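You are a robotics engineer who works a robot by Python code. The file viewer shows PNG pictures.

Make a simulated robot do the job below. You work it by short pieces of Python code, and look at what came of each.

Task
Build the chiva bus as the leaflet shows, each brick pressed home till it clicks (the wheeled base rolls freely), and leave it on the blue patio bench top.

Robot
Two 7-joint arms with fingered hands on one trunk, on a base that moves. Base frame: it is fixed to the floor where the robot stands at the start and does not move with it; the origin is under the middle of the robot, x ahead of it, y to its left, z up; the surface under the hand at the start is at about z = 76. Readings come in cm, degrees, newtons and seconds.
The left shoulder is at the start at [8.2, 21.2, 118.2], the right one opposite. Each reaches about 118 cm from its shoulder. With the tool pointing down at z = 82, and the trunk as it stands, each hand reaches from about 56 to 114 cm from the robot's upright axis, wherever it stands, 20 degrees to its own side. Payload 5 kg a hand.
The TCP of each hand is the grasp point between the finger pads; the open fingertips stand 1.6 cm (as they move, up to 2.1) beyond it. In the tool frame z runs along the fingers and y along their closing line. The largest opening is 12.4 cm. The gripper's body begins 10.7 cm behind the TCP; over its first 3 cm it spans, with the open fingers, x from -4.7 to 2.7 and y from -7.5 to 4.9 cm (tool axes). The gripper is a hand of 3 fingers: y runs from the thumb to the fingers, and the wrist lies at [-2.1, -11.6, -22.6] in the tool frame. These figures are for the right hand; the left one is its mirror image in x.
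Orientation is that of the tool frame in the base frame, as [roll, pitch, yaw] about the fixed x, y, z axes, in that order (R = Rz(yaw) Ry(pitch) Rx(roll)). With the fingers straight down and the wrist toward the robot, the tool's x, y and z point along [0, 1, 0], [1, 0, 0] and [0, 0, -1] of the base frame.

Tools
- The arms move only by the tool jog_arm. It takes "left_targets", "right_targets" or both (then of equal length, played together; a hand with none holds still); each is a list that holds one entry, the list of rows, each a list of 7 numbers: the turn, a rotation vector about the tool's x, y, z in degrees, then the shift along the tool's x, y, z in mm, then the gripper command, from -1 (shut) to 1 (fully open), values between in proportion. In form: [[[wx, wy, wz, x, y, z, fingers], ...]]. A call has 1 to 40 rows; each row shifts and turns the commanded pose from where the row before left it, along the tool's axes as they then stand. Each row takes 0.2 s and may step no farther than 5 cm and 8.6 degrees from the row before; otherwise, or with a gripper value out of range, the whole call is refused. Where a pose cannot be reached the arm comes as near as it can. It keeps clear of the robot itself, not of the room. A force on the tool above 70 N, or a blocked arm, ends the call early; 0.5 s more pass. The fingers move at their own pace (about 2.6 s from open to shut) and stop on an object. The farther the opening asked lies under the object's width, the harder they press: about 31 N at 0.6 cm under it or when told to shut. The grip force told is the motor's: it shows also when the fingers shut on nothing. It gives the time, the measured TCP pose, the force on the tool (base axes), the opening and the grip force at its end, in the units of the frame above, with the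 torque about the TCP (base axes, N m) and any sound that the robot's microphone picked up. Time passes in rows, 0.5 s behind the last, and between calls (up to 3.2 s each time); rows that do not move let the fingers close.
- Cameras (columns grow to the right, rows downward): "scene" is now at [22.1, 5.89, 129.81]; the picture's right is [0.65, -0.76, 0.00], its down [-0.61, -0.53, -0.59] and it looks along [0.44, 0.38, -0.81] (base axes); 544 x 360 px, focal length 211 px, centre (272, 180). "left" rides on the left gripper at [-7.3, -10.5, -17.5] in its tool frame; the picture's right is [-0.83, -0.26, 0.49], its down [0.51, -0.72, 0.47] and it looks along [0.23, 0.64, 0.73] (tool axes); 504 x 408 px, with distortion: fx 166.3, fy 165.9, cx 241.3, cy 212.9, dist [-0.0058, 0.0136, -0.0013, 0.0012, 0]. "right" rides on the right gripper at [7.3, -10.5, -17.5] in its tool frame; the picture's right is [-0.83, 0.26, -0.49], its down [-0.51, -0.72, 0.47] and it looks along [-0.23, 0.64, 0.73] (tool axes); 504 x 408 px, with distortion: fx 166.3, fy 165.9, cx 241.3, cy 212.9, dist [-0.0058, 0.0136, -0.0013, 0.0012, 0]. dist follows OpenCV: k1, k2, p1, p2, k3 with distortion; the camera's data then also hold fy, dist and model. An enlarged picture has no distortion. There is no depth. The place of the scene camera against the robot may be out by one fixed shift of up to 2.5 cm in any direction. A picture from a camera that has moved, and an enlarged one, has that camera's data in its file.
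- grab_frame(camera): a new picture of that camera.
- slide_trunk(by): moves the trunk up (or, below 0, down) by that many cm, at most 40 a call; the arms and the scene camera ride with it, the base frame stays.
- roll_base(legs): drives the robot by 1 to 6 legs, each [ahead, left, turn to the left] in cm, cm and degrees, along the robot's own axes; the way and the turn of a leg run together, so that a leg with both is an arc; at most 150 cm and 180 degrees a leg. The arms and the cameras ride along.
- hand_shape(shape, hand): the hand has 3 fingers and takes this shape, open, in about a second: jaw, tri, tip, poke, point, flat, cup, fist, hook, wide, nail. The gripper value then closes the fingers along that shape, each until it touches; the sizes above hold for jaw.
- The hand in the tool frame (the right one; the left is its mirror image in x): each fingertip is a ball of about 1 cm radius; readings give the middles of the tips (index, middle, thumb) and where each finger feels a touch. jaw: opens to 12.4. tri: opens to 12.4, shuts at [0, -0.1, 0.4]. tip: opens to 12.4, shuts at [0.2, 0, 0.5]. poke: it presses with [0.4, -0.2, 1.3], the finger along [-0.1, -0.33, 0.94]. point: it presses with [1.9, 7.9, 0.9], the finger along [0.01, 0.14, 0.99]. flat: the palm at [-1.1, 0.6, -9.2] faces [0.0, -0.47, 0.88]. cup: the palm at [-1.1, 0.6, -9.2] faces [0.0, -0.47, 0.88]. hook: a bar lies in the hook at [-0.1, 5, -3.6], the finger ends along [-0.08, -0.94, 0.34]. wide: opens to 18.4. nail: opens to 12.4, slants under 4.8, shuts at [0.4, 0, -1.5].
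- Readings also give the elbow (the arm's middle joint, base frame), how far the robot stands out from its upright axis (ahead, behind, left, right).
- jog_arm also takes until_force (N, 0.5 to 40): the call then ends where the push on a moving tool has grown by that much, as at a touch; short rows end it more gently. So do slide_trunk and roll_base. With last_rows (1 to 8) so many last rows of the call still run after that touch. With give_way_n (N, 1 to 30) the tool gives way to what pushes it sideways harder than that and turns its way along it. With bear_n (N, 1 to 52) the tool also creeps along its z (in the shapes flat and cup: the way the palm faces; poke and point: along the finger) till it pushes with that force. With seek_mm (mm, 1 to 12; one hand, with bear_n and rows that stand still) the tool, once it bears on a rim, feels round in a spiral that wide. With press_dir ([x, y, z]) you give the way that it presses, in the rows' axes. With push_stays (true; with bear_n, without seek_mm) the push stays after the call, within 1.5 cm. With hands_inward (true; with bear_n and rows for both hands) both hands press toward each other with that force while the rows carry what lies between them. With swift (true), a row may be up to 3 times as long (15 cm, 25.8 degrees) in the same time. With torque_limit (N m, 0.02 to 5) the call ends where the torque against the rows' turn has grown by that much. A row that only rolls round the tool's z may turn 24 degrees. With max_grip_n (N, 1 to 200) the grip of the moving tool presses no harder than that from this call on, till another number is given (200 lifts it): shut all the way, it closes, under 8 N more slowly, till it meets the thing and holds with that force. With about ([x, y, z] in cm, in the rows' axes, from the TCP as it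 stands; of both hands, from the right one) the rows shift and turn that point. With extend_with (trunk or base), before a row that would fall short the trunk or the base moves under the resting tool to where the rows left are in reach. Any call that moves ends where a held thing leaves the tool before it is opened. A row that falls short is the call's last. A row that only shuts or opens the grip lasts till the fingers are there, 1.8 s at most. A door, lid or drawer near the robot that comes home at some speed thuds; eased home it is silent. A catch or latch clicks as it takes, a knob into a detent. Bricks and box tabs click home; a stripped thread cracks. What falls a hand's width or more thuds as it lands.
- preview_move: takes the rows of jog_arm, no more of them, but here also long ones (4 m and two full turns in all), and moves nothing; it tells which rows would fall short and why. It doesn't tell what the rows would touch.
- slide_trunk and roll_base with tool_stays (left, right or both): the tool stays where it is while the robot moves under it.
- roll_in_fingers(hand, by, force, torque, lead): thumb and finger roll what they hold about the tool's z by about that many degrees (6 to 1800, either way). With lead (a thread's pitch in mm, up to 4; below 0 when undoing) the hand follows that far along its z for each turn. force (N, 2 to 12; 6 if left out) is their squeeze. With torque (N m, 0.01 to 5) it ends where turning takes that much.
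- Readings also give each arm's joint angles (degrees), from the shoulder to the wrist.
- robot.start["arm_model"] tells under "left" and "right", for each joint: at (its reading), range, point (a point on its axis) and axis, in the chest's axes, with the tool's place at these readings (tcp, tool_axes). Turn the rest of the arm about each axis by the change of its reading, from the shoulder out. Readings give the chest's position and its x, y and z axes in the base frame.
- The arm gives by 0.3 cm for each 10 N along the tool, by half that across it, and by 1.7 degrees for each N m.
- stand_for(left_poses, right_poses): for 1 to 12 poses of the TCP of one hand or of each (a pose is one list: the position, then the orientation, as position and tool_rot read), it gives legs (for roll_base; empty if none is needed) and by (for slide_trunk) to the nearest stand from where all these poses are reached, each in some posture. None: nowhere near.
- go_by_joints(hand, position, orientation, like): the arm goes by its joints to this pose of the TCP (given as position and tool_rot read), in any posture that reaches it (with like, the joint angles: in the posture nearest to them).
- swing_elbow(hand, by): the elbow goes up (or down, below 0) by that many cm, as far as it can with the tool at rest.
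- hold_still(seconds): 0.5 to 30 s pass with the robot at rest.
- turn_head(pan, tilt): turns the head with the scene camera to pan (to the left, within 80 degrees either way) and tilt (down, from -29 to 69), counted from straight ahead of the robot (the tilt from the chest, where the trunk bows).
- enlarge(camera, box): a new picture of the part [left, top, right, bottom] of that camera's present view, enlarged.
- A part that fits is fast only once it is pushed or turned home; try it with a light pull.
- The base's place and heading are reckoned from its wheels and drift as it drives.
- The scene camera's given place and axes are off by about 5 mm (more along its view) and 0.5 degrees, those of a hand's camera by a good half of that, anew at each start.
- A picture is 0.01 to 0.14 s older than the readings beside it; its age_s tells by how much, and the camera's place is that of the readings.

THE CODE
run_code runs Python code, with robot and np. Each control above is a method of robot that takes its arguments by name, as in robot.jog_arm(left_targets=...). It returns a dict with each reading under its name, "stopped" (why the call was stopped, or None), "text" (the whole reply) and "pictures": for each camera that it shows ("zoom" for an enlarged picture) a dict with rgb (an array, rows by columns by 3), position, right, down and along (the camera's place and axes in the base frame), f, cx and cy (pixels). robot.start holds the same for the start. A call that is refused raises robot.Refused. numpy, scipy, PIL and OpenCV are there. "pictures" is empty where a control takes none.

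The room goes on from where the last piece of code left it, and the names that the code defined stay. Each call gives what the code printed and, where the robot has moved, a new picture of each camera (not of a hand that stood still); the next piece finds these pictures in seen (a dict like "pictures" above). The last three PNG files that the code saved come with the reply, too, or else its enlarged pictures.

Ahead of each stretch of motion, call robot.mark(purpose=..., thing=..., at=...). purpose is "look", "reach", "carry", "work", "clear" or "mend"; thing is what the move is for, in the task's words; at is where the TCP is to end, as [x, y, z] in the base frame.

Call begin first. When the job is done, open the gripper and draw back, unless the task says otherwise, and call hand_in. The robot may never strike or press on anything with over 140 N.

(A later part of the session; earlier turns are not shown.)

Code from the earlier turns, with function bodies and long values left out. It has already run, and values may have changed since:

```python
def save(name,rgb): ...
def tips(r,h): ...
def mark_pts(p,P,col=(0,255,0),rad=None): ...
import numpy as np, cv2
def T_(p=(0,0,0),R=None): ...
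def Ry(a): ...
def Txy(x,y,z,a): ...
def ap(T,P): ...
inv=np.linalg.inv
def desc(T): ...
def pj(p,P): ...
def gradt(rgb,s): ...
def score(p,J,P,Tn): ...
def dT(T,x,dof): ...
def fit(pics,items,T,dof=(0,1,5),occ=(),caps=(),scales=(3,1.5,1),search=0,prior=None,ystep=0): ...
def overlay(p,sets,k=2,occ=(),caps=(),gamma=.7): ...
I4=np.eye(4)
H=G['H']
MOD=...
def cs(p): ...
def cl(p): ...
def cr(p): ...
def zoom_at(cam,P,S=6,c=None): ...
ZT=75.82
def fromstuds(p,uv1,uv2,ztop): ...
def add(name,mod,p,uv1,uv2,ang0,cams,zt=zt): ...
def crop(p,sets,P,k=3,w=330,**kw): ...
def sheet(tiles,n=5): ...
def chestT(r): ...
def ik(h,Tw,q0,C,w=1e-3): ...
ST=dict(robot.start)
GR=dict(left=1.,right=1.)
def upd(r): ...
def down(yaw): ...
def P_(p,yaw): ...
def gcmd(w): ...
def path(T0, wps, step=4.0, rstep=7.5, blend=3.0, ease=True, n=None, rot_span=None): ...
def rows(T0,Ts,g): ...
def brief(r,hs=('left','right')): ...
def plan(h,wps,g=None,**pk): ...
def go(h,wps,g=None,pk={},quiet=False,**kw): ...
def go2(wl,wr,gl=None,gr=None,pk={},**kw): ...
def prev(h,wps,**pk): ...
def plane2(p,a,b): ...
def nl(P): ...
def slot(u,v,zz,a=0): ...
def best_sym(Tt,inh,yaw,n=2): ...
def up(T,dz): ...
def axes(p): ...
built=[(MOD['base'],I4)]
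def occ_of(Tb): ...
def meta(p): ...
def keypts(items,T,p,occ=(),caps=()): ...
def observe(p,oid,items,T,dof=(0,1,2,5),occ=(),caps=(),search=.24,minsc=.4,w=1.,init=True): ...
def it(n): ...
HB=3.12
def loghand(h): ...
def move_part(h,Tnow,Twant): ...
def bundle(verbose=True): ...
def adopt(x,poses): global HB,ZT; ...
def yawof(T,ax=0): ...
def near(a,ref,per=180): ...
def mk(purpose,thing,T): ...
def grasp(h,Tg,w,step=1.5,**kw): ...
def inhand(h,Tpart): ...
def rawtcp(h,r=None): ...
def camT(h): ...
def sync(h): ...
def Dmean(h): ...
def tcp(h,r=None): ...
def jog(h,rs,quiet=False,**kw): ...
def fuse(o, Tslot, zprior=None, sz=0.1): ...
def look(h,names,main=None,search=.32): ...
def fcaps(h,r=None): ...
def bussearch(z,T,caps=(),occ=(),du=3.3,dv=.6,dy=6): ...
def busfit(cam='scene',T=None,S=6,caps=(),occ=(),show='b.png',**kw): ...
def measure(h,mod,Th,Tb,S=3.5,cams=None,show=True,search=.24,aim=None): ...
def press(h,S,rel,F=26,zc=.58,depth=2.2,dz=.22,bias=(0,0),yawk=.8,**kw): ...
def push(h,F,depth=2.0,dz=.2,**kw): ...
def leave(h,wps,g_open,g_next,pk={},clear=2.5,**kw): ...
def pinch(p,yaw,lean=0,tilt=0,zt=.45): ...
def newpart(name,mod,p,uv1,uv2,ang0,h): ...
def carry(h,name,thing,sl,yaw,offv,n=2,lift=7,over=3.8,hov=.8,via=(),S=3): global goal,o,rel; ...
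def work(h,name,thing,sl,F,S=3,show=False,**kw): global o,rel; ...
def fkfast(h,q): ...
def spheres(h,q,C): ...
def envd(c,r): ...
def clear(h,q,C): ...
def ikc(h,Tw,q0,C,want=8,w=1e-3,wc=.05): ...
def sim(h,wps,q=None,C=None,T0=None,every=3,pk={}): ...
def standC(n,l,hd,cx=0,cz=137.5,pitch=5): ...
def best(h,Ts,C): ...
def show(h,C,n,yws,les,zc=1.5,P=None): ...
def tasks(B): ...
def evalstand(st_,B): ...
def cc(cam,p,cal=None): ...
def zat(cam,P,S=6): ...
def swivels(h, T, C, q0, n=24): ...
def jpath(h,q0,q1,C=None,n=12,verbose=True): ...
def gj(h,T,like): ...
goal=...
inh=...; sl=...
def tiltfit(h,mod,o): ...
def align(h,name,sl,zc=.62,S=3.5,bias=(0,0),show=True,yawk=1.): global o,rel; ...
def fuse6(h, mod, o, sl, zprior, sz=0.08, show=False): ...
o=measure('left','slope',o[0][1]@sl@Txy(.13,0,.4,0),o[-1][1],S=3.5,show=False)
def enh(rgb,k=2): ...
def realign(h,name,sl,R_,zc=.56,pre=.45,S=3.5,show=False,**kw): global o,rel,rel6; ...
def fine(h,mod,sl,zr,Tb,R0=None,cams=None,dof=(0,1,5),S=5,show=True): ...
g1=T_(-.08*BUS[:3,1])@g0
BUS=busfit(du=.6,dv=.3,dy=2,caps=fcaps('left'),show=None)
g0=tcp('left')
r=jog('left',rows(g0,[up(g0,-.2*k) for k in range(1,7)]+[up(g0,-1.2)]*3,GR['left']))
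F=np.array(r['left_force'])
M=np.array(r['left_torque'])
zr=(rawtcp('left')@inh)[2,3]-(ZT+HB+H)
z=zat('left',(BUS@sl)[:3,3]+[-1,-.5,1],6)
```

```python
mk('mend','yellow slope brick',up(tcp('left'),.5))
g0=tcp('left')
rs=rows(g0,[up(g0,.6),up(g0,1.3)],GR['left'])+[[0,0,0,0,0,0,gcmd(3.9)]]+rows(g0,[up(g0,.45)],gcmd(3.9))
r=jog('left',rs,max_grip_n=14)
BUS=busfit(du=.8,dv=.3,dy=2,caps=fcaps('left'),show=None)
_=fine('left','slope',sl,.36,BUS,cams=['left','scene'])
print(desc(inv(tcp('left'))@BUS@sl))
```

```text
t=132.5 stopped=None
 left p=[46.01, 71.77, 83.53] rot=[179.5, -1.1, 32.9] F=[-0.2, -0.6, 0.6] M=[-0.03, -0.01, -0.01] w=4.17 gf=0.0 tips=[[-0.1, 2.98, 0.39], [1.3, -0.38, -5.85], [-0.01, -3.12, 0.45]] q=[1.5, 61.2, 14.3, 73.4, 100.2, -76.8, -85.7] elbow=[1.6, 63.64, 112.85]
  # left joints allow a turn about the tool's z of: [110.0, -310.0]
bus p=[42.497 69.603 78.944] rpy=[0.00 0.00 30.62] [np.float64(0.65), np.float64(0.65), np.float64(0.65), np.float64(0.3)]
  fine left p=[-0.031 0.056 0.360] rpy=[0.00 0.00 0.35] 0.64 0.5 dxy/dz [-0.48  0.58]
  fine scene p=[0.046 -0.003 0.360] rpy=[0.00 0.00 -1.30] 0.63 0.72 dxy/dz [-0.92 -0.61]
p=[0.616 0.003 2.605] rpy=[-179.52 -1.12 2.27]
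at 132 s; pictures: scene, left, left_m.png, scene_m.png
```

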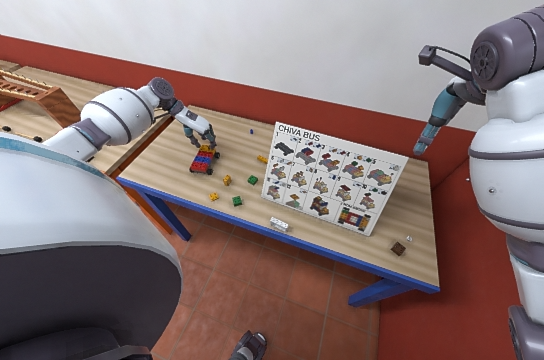

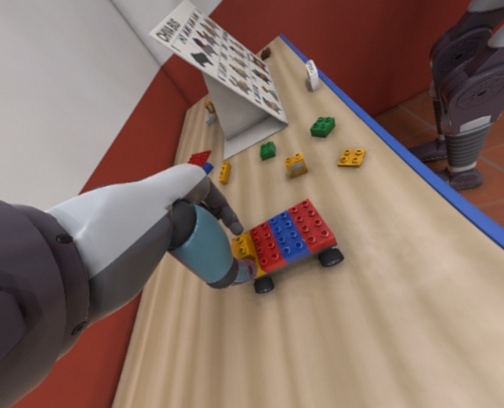

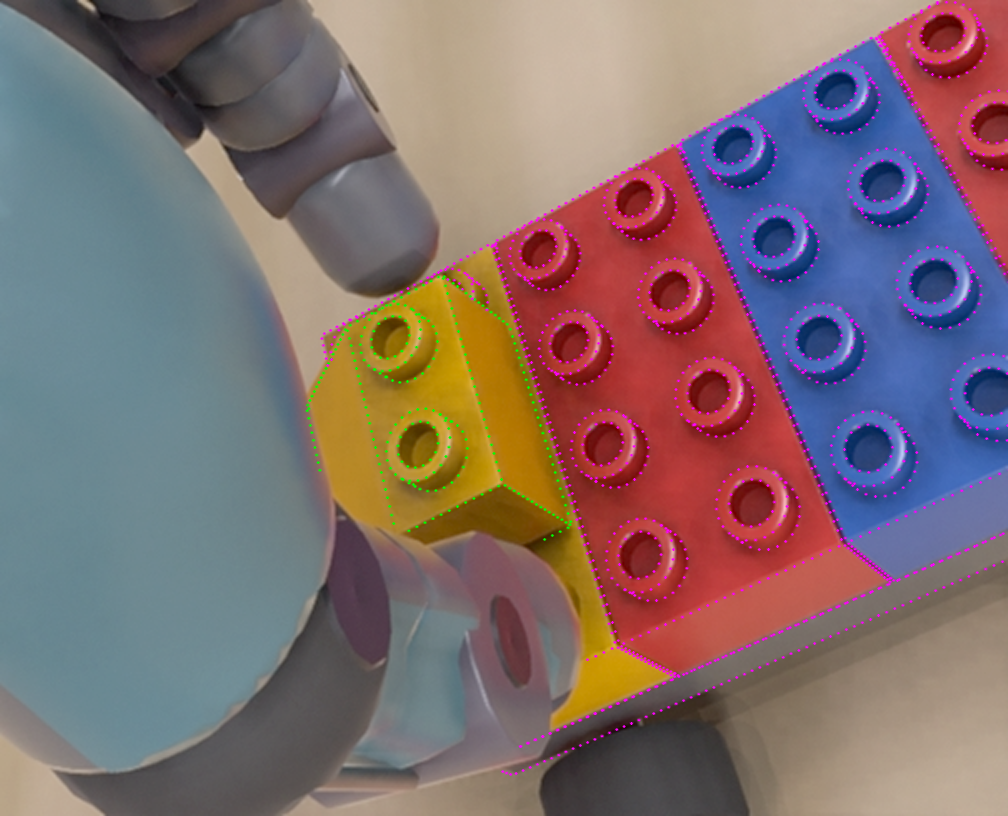

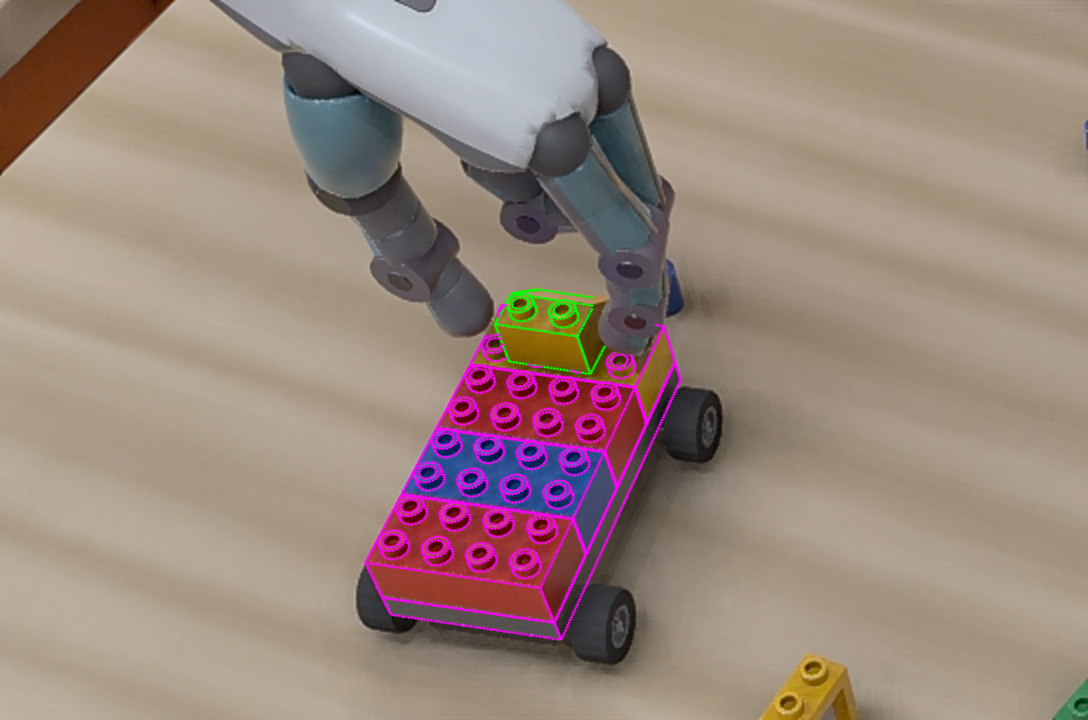

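```python
def toppress(h,Ttop,F,w=.15,rise=None,depth=2.2,dz=.2,**kw):
    # Ttop: TCP pose at which the shut fingertips are about 0.5 cm over the thing
    g0=tcp(h); dzz=Ttop[2,3]-g0[2,3]
    Ts=[up(g0,dzz*.4),up(g0,dzz*.85),Ttop]
    rs=rows(g0,Ts,GR[h])+[[0,0,0,0,0,0,gcmd(w)]]
    r=jog(h,rs,quiet=True,**kw)
    return push(h,F,depth=depth+.6,dz=dz)
mk('work','yellow slope brick',up(tcp('left'),1.5))
Ttop=tcp('left').copy(); Ttop[:2,3]=ap(BUS@sl,[-.65,0,0])[:2]; Ttop[2,3]+=2.45
r=toppress('left',Ttop,24,max_grip_n=5)
BUS=busfit(du=.8,dv=.3,dy=2,caps=fcaps('left'),show=None)
_=fine('left','slope',sl,0,BUS,cams=['left','scene'])
```

```text
t=138.6 stopped=stopped in row 12 (left hand): the force on the tool changed by as much as was asked; the commanded pose now lies on the row's line, as far along as the tool got
 left p=[46.16, 71.76, 85.17] rot=[179.3, -1.2, 33.0] F=[-0.3, 0.0, 4.7] M=[-0.04, 0.02, -0.01] w=0.02 gf=5.3 tips=[[-0.34, 0.66, 0.46], [1.35, -0.27, -6.85], [-0.01, -0.78, 0.44]] q=[0.9, 61.8, 15.7, 74.4, 100.4, -77.7, -84.7] elbow=[1.52, 63.8, 113.28]
  # left joints allow a turn about the tool's z of: [110.0, -180.0]
  # stopped in row 12 (left hand): the force on the tool changed by as much as was asked; the commanded pose now lies on the row's line, as far along as the tool got
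bus p=[42.968 69.861 78.944] rpy=[0.00 0.00 30.55] [np.float64(0.68), np.float64(0.68), np.float64(0.51), np.float64(0.3)]
  fine left p=[0.052 -0.135 0.000] rpy=[0.00 0.00 -2.96] 0.51 0.55 dxy/dz [-0.46  0.54]
  fine scene p=[0.048 0.150 0.000] rpy=[0.00 0.00 5.59] 0.43 0.72 dxy/dz [-0.92 -0.61]
at 139 s; pictures: scene, left, left_m.png, scene_m.png
```

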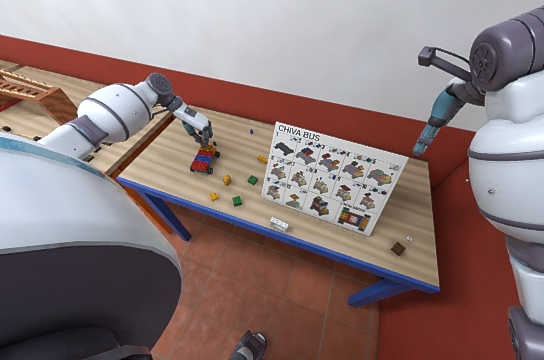

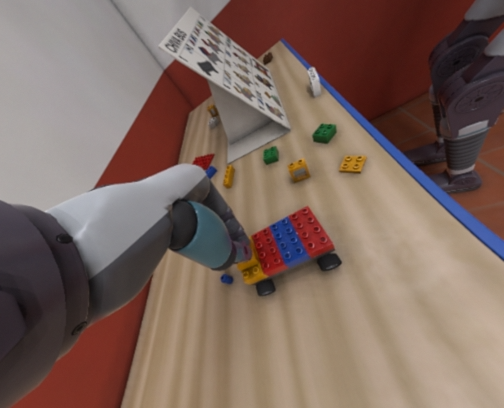

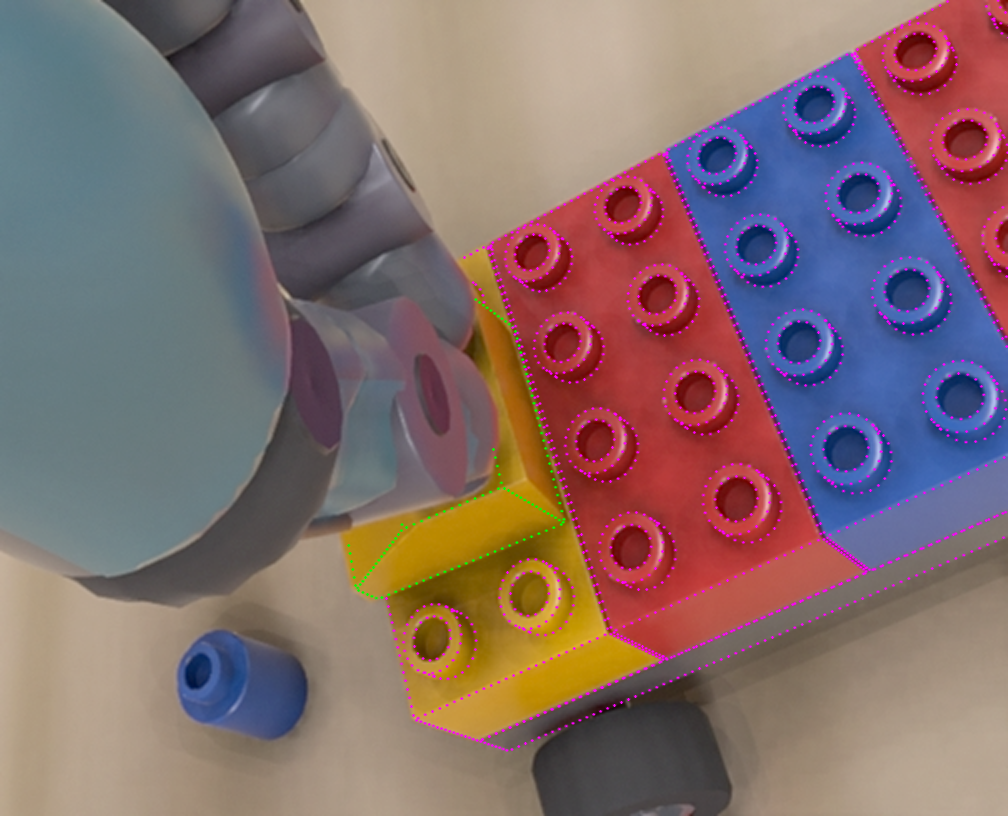

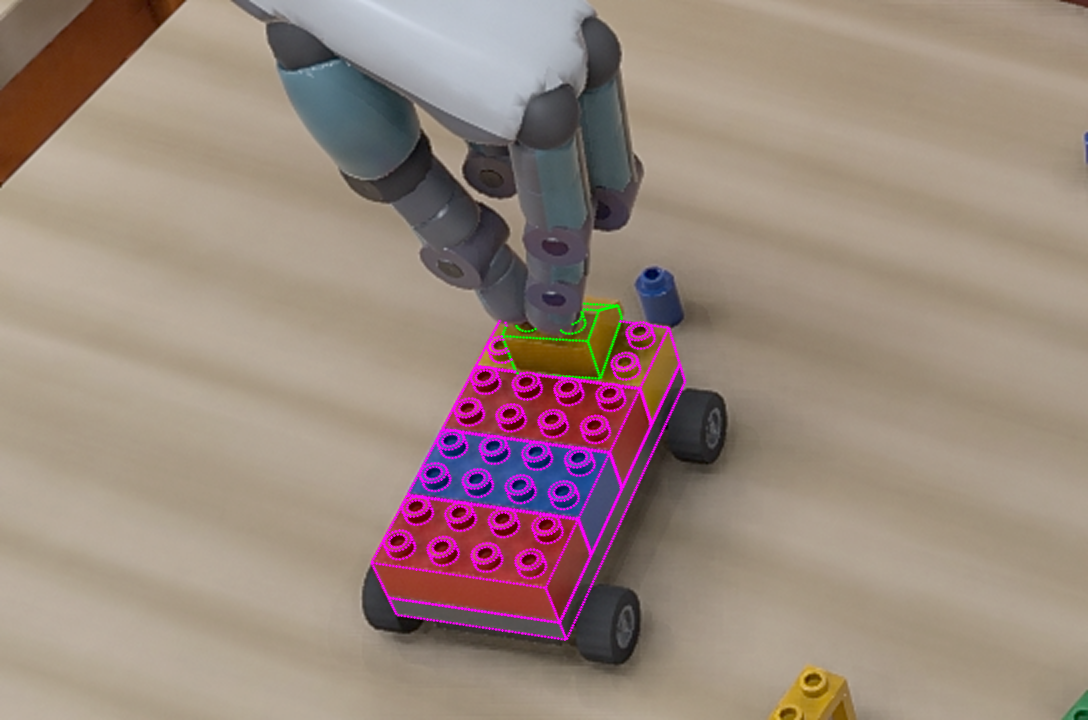

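```python
def pose6(h,mod,sl,Tb,inits,cams=None,S=5,show=True,occ=()):
    ps=[]; cp=fcaps(h); Sx=Tb@sl
    for cam in cams or [h,'scene']:
        z=zat(cam,Sx[:3,3]*.7+Tb[:3,3]*.3+[0,0,1.5],S if cam!='scene' else 6)
        T2,s2=fit([z],built,Tb,caps=cp,occ=[(MOD[mod],Sx@inits[0])],search=.24,scales=(3,1.5,1))
        D=Tb@inv(T2); q=dict(z); q['position']=ap(D,z['position'])
        for k in('right','down','along'): q[k]=D[:3,:3]@z[k]
        ps.append(q)
    dof=(0,1,2,3,4) if MOD[mod]['kind']=='round' else (0,1,2,3,4,5)
    out=[fit(ps,[(MOD[mod],I4)],Sx@R0,dof=dof,caps=cp,occ=occ_of(Tb),scales=(2,1.2)) for R0 in inits]; out.sort(key=lambda t:-t[1])
    for T,sc in out: print('  pose6',desc(inv(Sx)@T),round(sc,3))
    T=out[0][0]
    if show:
        for q in ps: save(q['cam']+'_m.png',overlay(q,[([(MOD[mod],I4)],T),(built,Tb)],occ=[(MOD[mod],T)]+occ_of(Tb),caps=cp))
    return inv(Sx)@T
R_=pose6('left','slope',sl,BUS,[T_((0,0,.25),Ry(-7)),T_((0,0,.2),Ry(-3)),T_((0,0,.35),Ry(-11))])
```

```text
pose6 p=[0.039 -0.025 0.318] rpy=[-1.08 -9.30 0.32] 0.524
  pose6 p=[0.038 -0.026 0.321] rpy=[-1.40 -9.32 0.21] 0.522
  pose6 p=[-0.041 -0.025 0.314] rpy=[-1.35 -7.87 -0.58] 0.509
at 139 s; pictures: left_m.png, scene_m.png
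```

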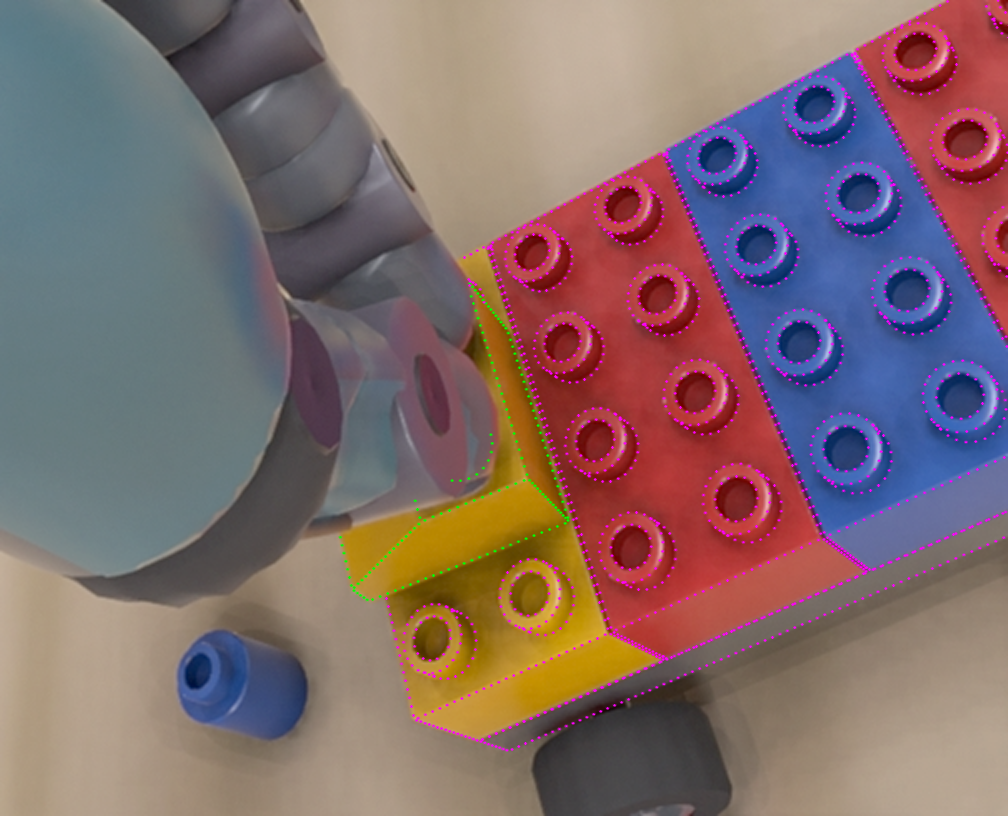

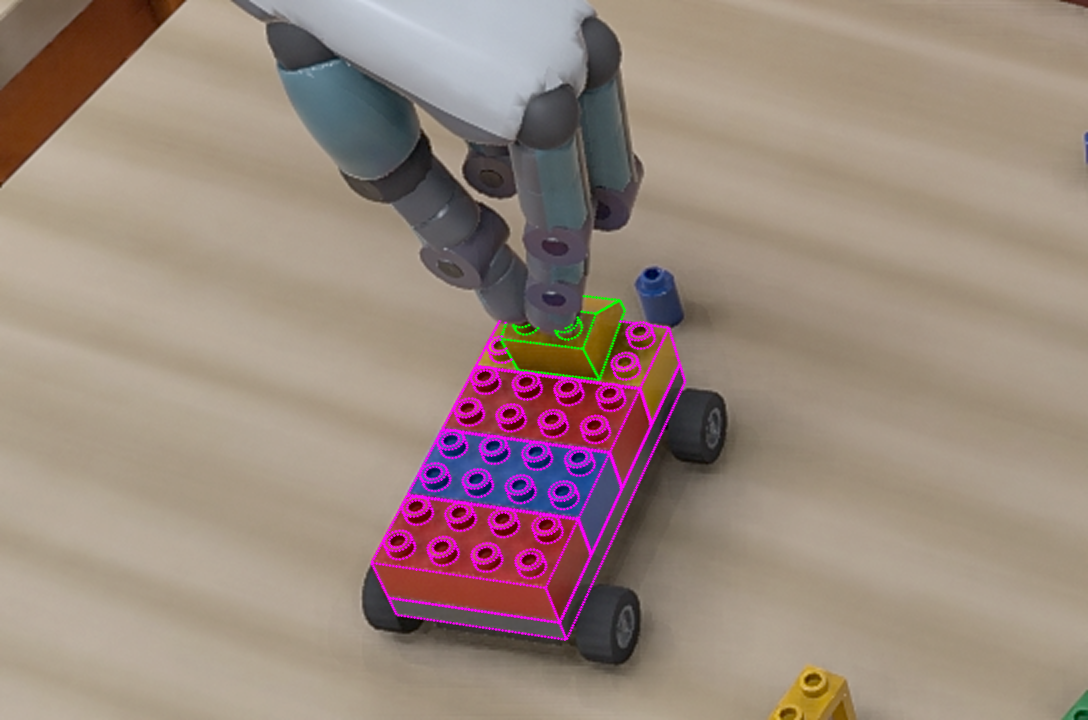

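```python
g0=tcp('left'); mk('mend','yellow slope brick',up(g0,2.2))
r=jog('left',rows(g0,[up(g0,.8),up(g0,1.8),up(g0,2.4)],GR['left']),quiet=True,max_grip_n=200)
r=upd(robot.hand_shape(shape='poke',hand='left')); sync('left'); brief(r,('left',))
BUS=busfit(du=.8,dv=.3,dy=2,caps=fcaps('left'),show=None)
z=zat('scene',tcp('left')[:3,3]); save('a.png',cv2.resize(mark_pts(z,tips(ST,'left'),rad=1),None,fx=2,fy=2))
R_=pose6('left','slope',sl,BUS,[T_((0,0,.32),Ry(-9)),T_((0,0,.35),Ry(0))])
```

```text
t=141.7 stopped=None
 left p=[46.16, 71.65, 87.29] rot=[179.5, -1.1, 32.9] F=[0.5, 1.0, 0.4] M=[0.02, -0.02, -0.02] w=0.02 gf=0.0 tips=[[-0.49, 0.6, 0.54], [1.24, -0.42, -5.41], [-1.45, -0.07, -4.66]] q=[-0.6, 62.7, 17.9, 76.4, 100.8, -78.5, -82.9] elbow=[1.06, 64.12, 114.23]
bus p=[42.929 69.818 78.944] rpy=[0.00 0.00 30.32] [np.float64(0.67), np.float64(0.67), np.float64(0.67), np.float64(0.31)]
  pose6 p=[-0.030 -0.011 0.239] rpy=[-0.80 -8.13 -0.36] 0.548
  pose6 p=[-0.030 -0.011 0.239] rpy=[-0.78 -8.12 -0.35] 0.548
at 142 s; pictures: scene, left, a.png, left_m.png, scene_m.png
```

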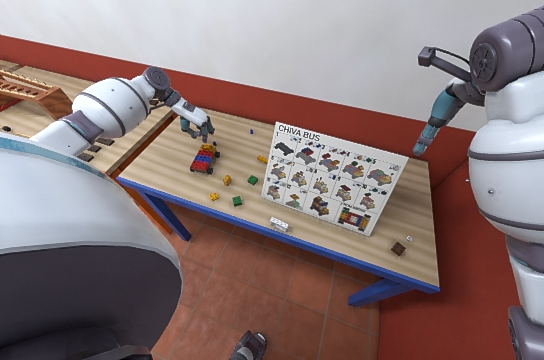

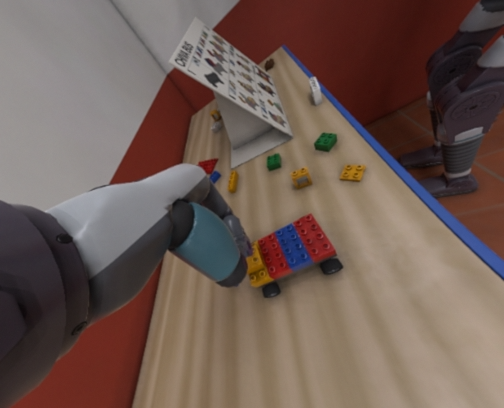

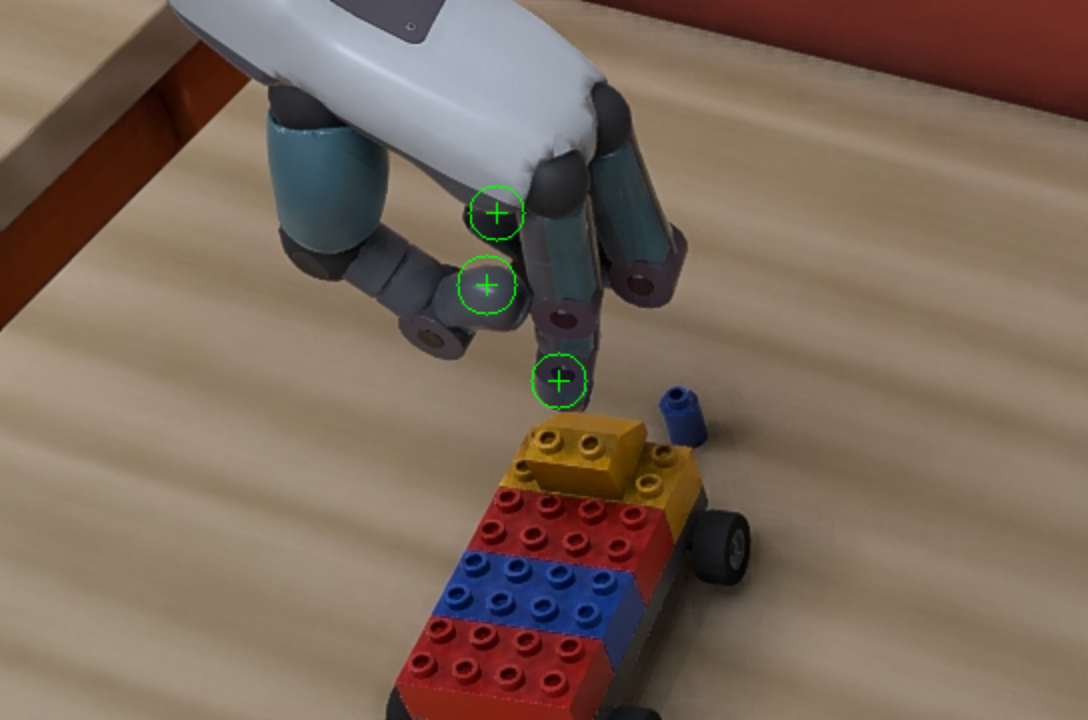

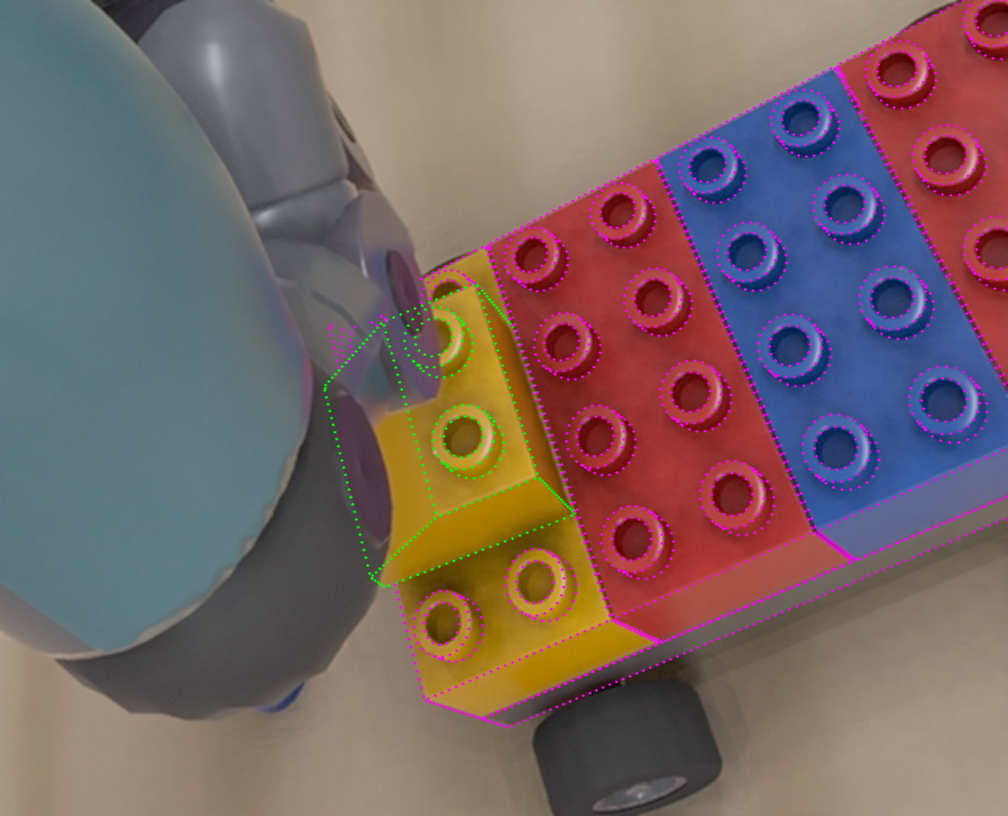

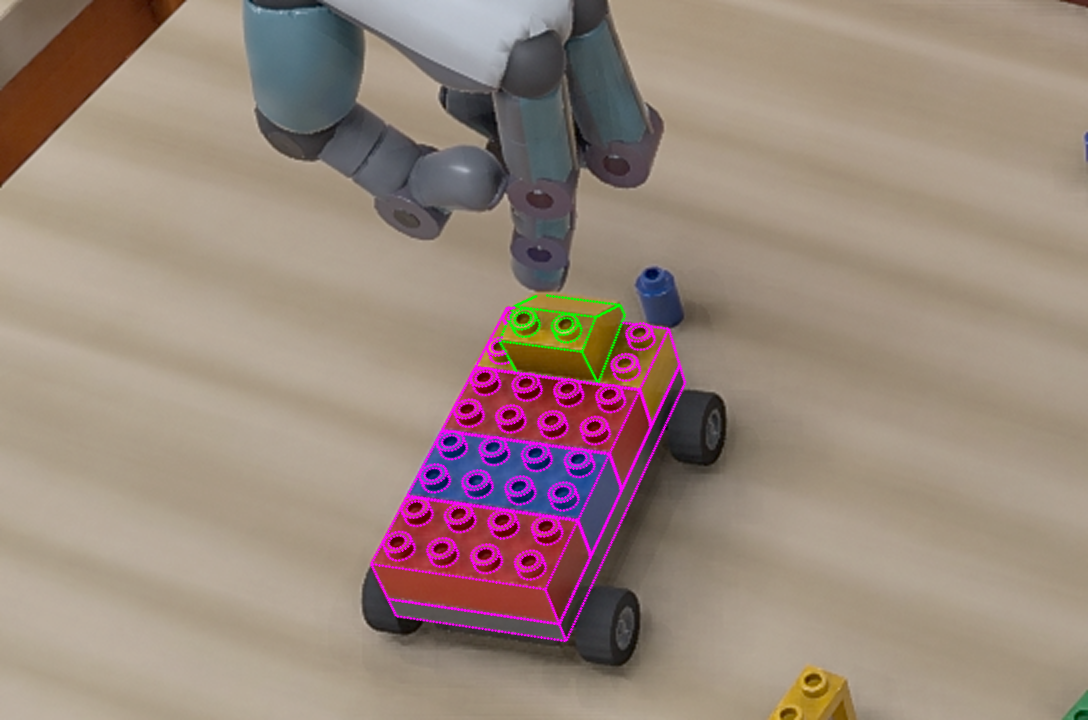

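```python
GR['left']=1.
def buscam(h,T=None,S=3.5,occ=()):
    T=BUS if T is None else T
    z=zat(h,T[:3,3]+[0,0,2],S); T2,s2=fit([z],built,T,caps=fcaps(h),occ=occ,search=.32,scales=(3,1.5,1)); print('bus',h,desc(T2),round(s2,2)); return T2
def mixT(A,B,w=.5):
    return Txy(*(A[:3,3]*(1-w)+B[:3,3]*w),yawof(A)+w*near(yawof(B)-yawof(A),0,360))
Bl=buscam('left'); Bm=mixT(BUS,Bl)
def poke(h,P,F,gap=.6,depth=2.2,dz=.2,via=(),R=None,**kw):
    # P: world point for the lowest point of the index tip
    g0=tcp(h); R=g0[:3,:3] if R is None else R; t=np.array(ST[h+'_fingertips'][0])
    T=T_(np.array(P)+[0,0,.9+gap]-R@t,R)
    Ts=path(g0,list(via)+[T],step=1.2,blend=1)+[up(T,-dz*k) for k in range(1,int((depth+gap)/dz)+1)]
    return jog(h,rows(g0,Ts,GR[h]),until_force=F,**kw)
Pp=ap(Bm@sl,[.3,0,2.15]); mk('work','yellow slope brick',T_(Pp+[0,0,1.4]))
r=poke('left',Pp,22)
BUS=busfit(du=2,dv=.3,dy=2,caps=fcaps('left'),show=None)
R_=pose6('left','slope',sl,BUS,[T_((0,0,.25),Ry(-8)),T_((0,0,0),Ry(0))])
```

```text
bus left p=[42.987 69.687 78.944] rpy=[0.00 0.00 30.49] 0.65
t=146.0 stopped=None
 left p=[47.42, 73.15, 82.3] rot=[179.5, -1.1, 32.9] F=[-0.7, 0.2, -0.6] M=[-0.04, -0.01, -0.02] w=0.02 gf=0.1 tips=[[-0.51, 0.06, 0.43], [1.35, -0.44, -5.72], [-0.87, -0.44, -5.0]] q=[7.7, 60.4, 10.5, 67.7, 98.9, -78.5, -88.5] elbow=[4.21, 63.24, 111.98]
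  # left joints allow a turn about the tool's z of: [100.0, -190.0]
bus p=[40.938 68.659 78.944] rpy=[0.00 0.00 30.30] [np.float64(0.67), np.float64(0.52), np.float64(0.48), np.float64(0.23)]
  pose6 p=[0.024 -0.001 0.275] rpy=[-0.72 -8.82 0.21] 0.668
  pose6 p=[0.028 -0.003 0.275] rpy=[-0.76 -8.92 0.22] 0.668
at 146 s; pictures: scene, left, left_m.png, scene_m.png
```

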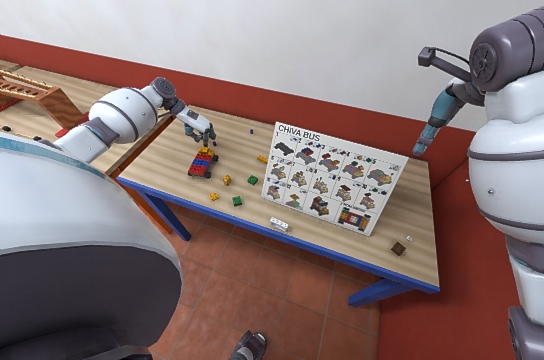

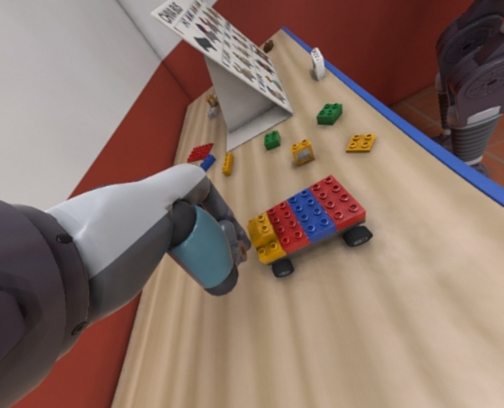

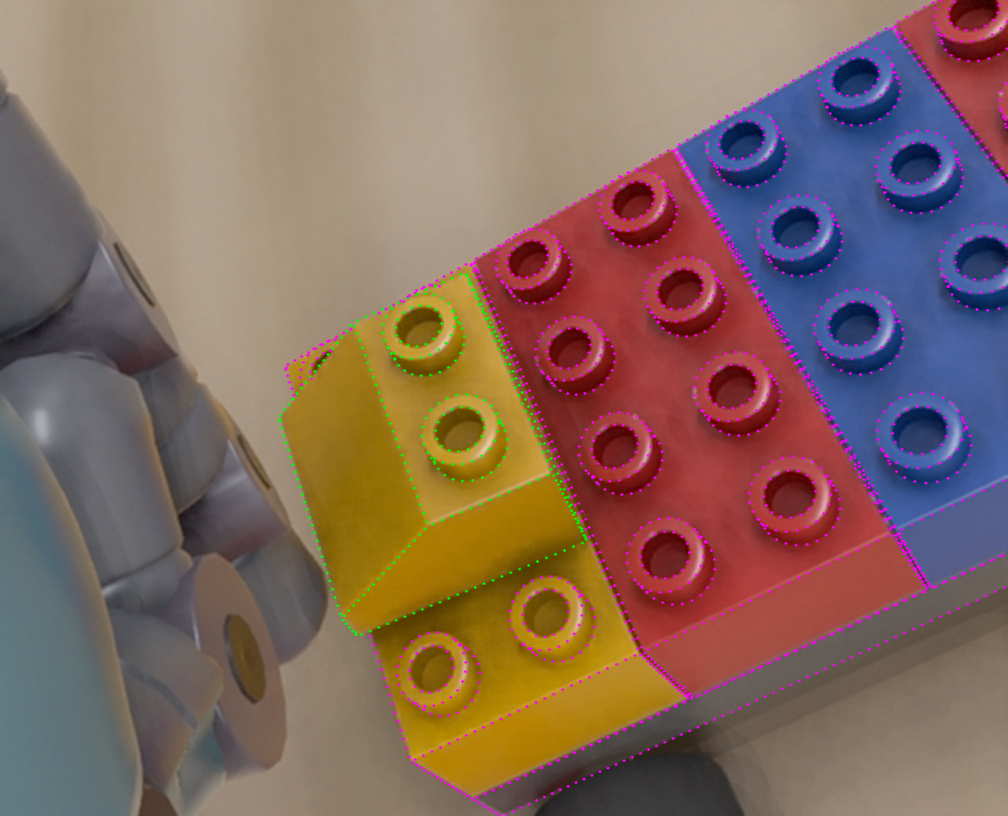

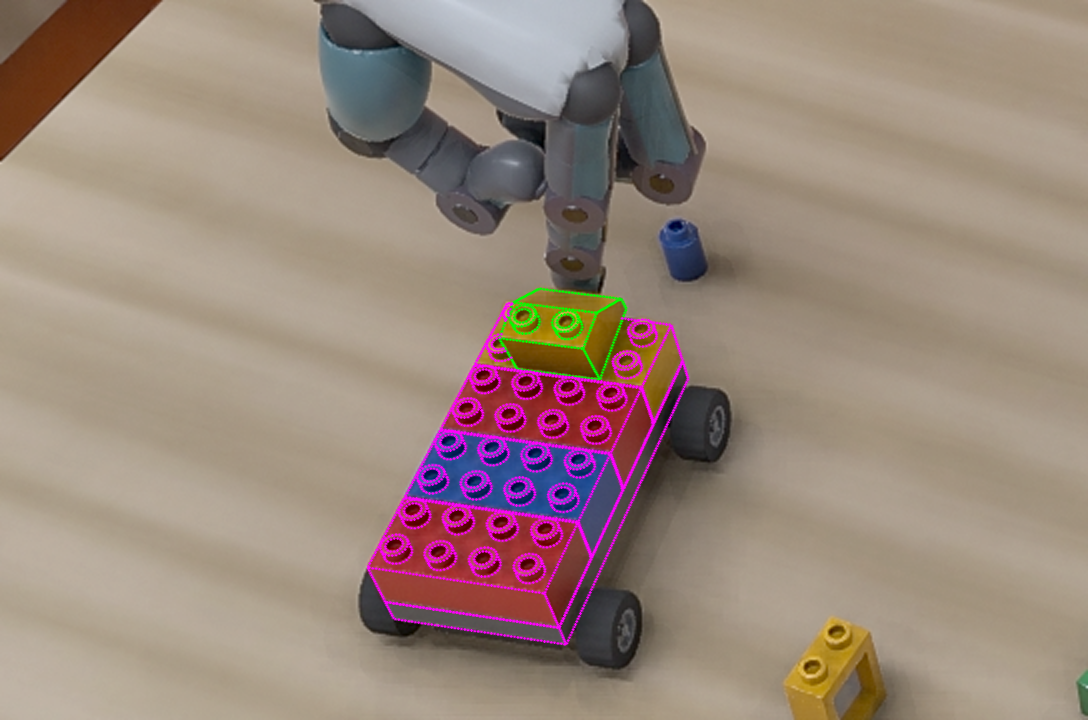

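```python
g0=tcp('left')
r=go('left',[up(g0,4.3)],pk=dict(step=2),quiet=True)
r=upd(robot.hand_shape(shape='tip',hand='left')); GR['left']=1.; sync('left')
BUS=busfit(du=.6,dv=.3,dy=2,caps=fcaps('left'),show=None); Bm=mixT(BUS,buscam('left'))
Tg_=P_(ap(Bm@sl,[-.3,0,2.7]),yawof(Bm)-90); mk('mend','yellow slope brick',Tg_)
r=go('left',[up(Tg_,2.2),Tg_],g=gcmd(4.6),pk=dict(step=.9,blend=.8),until_force=5)
if not r['stopped']:
    r=jog('left',[[0,0,0,0,0,0,gcmd(1.8)]]*2,max_grip_n=17)
    BUS=busfit(du=.6,dv=.3,dy=2,caps=fcaps('left'),show=None)
    R_=pose6('left','slope',sl,BUS,[T_((0,0,.25),Ry(-8))]); print(desc(inv(tcp('left'))@BUS@sl@R_))
```

```text
bus p=[40.935 68.640 78.944] rpy=[0.00 0.00 30.45] [np.float64(0.67), np.float64(0.67), np.float64(0.67), np.float64(0.67)]
bus left p=[41.161 68.679 78.944] rpy=[0.00 0.00 30.57] 0.65
t=154.6 stopped=None
 left p=[44.71, 70.97, 83.61] rot=[179.9, -0.2, 30.7] F=[0.7, 0.7, 0.3] M=[0.03, -0.02, 0.0] w=4.53 gf=0.1 tips=[[-0.07, 3.15, 0.48], [1.35, -0.44, -5.72], [0.0, -3.41, 0.35]] q=[-0.7, 61.2, 15.9, 75.3, 100.0, -78.4, -86.2] elbow=[0.83, 63.66, 112.93]
  # left joints allow a turn about the tool's z of: [110.0, -180.0]
t=156.1 stopped=None
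 left p=[44.7, 70.98, 83.61] rot=[-180.0, -0.2, 30.7] F=[0.6, -0.6, -0.9] M=[-0.01, 0.0, 0.01] w=2.94 gf=17.1 tips=[[-0.21, 2.21, 0.43], [1.23, -0.44, -6.71], [-0.04, -2.43, 0.26]] q=[-0.7, 61.2, 15.9, 75.3, 100.0, -78.4, -86.1] elbow=[0.83, 63.66, 112.93]
  # left_touch: [[-0.19, 1.53, 0.48], -, [0.07, -1.68, 0.41]]
  # left joints allow a turn about the tool's z of: [110.0, -180.0]
bus p=[40.883 68.722 78.944] rpy=[0.00 0.00 30.48] [np.float64(0.66), np.float64(0.66), np.float64(0.66), np.float64(0.66)]
  pose6 p=[-0.016 0.007 0.202] rpy=[-0.60 -7.41 0.23] 0.656
p=[0.384 -0.034 2.397] rpy=[179.42 7.10 -0.03]
at 156 s; pictures: scene, left, left_m.png, scene_m.png
```

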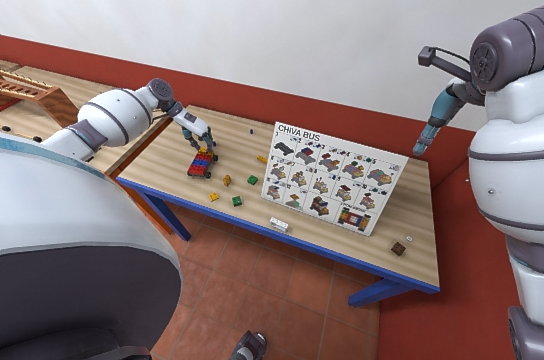

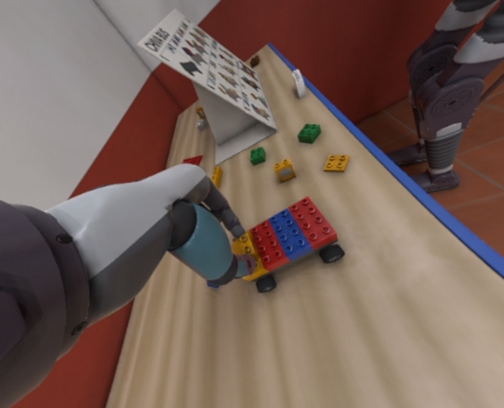

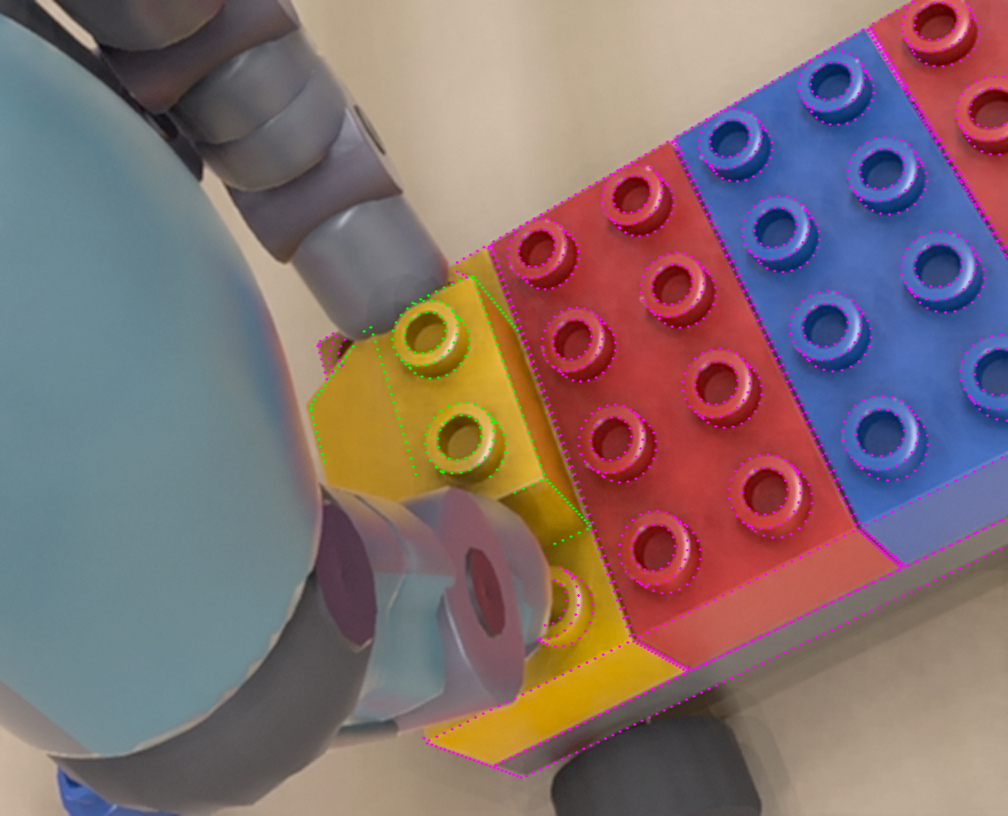

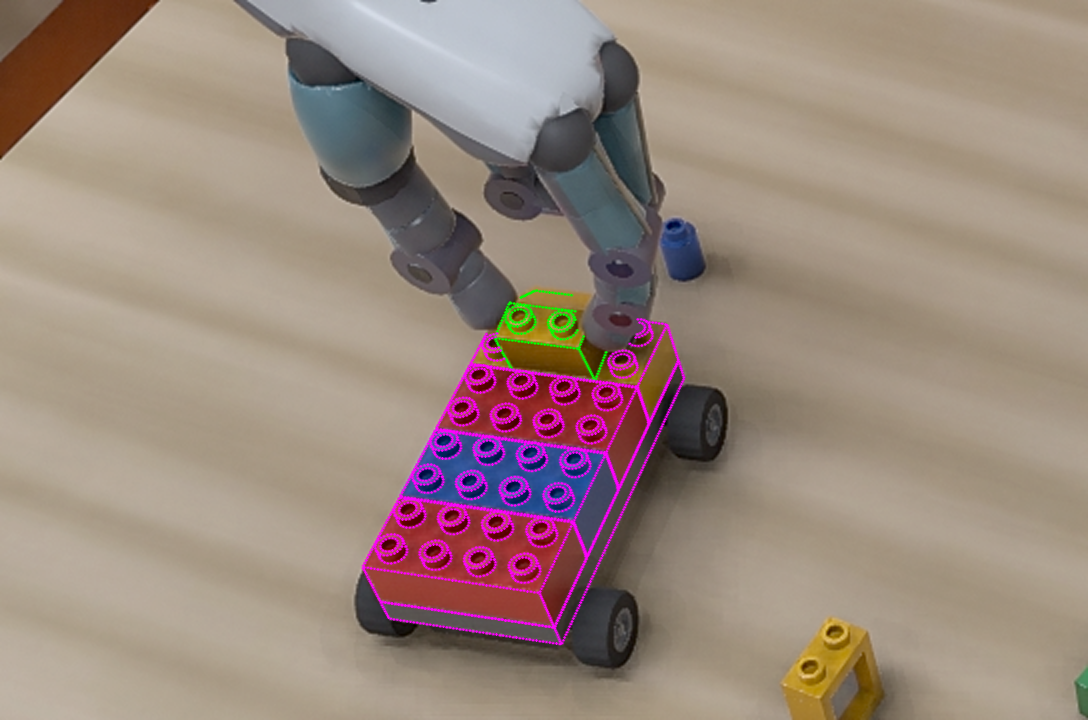

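```python
g0=tcp('left'); Sx=BUS@sl
def rock(a): return Sx@T_((-1.6,0,0))@T_(R=Ry(a))@T_((1.6,0,0))@inv(Sx)@g0
Ts=[up(rock(min(7.5,1.5*k)),-.14*k) for k in range(1,13)]
mk('work','yellow slope brick',rock(7.5))
r=jog('left',rows(g0,Ts,GR['left']),until_force=24)
BUS=busfit(du=1.2,dv=.3,dy=2,caps=fcaps('left'),show=None)
R_=pose6('left','slope',sl,BUS,[T_((0,0,.2),Ry(-7)),I4]); print(desc(inv(tcp('left'))@BUS@sl@R_))
```

```text
t=159.2 stopped=stopped in row 12 (left hand): the force on the tool changed by as much as was asked; the commanded pose now lies on the row's line, as far along as the tool got
 left p=[45.24, 71.13, 83.2] rot=[-179.9, 7.5, 30.8] F=[0.1, -0.8, 5.6] M=[-0.04, -0.03, 0.0] w=3.01 gf=17.3 tips=[[-0.23, 2.33, 0.43], [1.22, -0.25, -7.13], [0.0, -2.28, 0.31]] q=[9.4, 61.9, 7.3, 67.6, 100.6, -85.1, -84.4] elbow=[4.88, 63.58, 112.69]
  # left_touch: [[-0.18, 1.61, 0.44], -, [0.0, -1.61, 0.31]]
  # left joints allow a turn about the tool's z of: [100.0, -230.0]
  # heard: click
  # stopped in row 12 (left hand): the force on the tool changed by as much as was asked; the commanded pose now lies on the row's line, as far along as the tool got
bus p=[41.044 68.774 78.944] rpy=[0.00 0.00 30.79] [np.float64(0.67), np.float64(0.67), np.float64(0.5), np.float64(0.23)]
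  pose6 p=[0.001 -0.022 -0.006] rpy=[-0.63 0.04 -0.14] 0.659
  pose6 p=[0.001 -0.022 -0.006] rpy=[-0.65 0.04 -0.10] 0.654
p=[0.405 0.040 2.281] rpy=[179.33 7.26 0.01]
at 160 s; pictures: scene, left, left_m.png, scene_m.png
```

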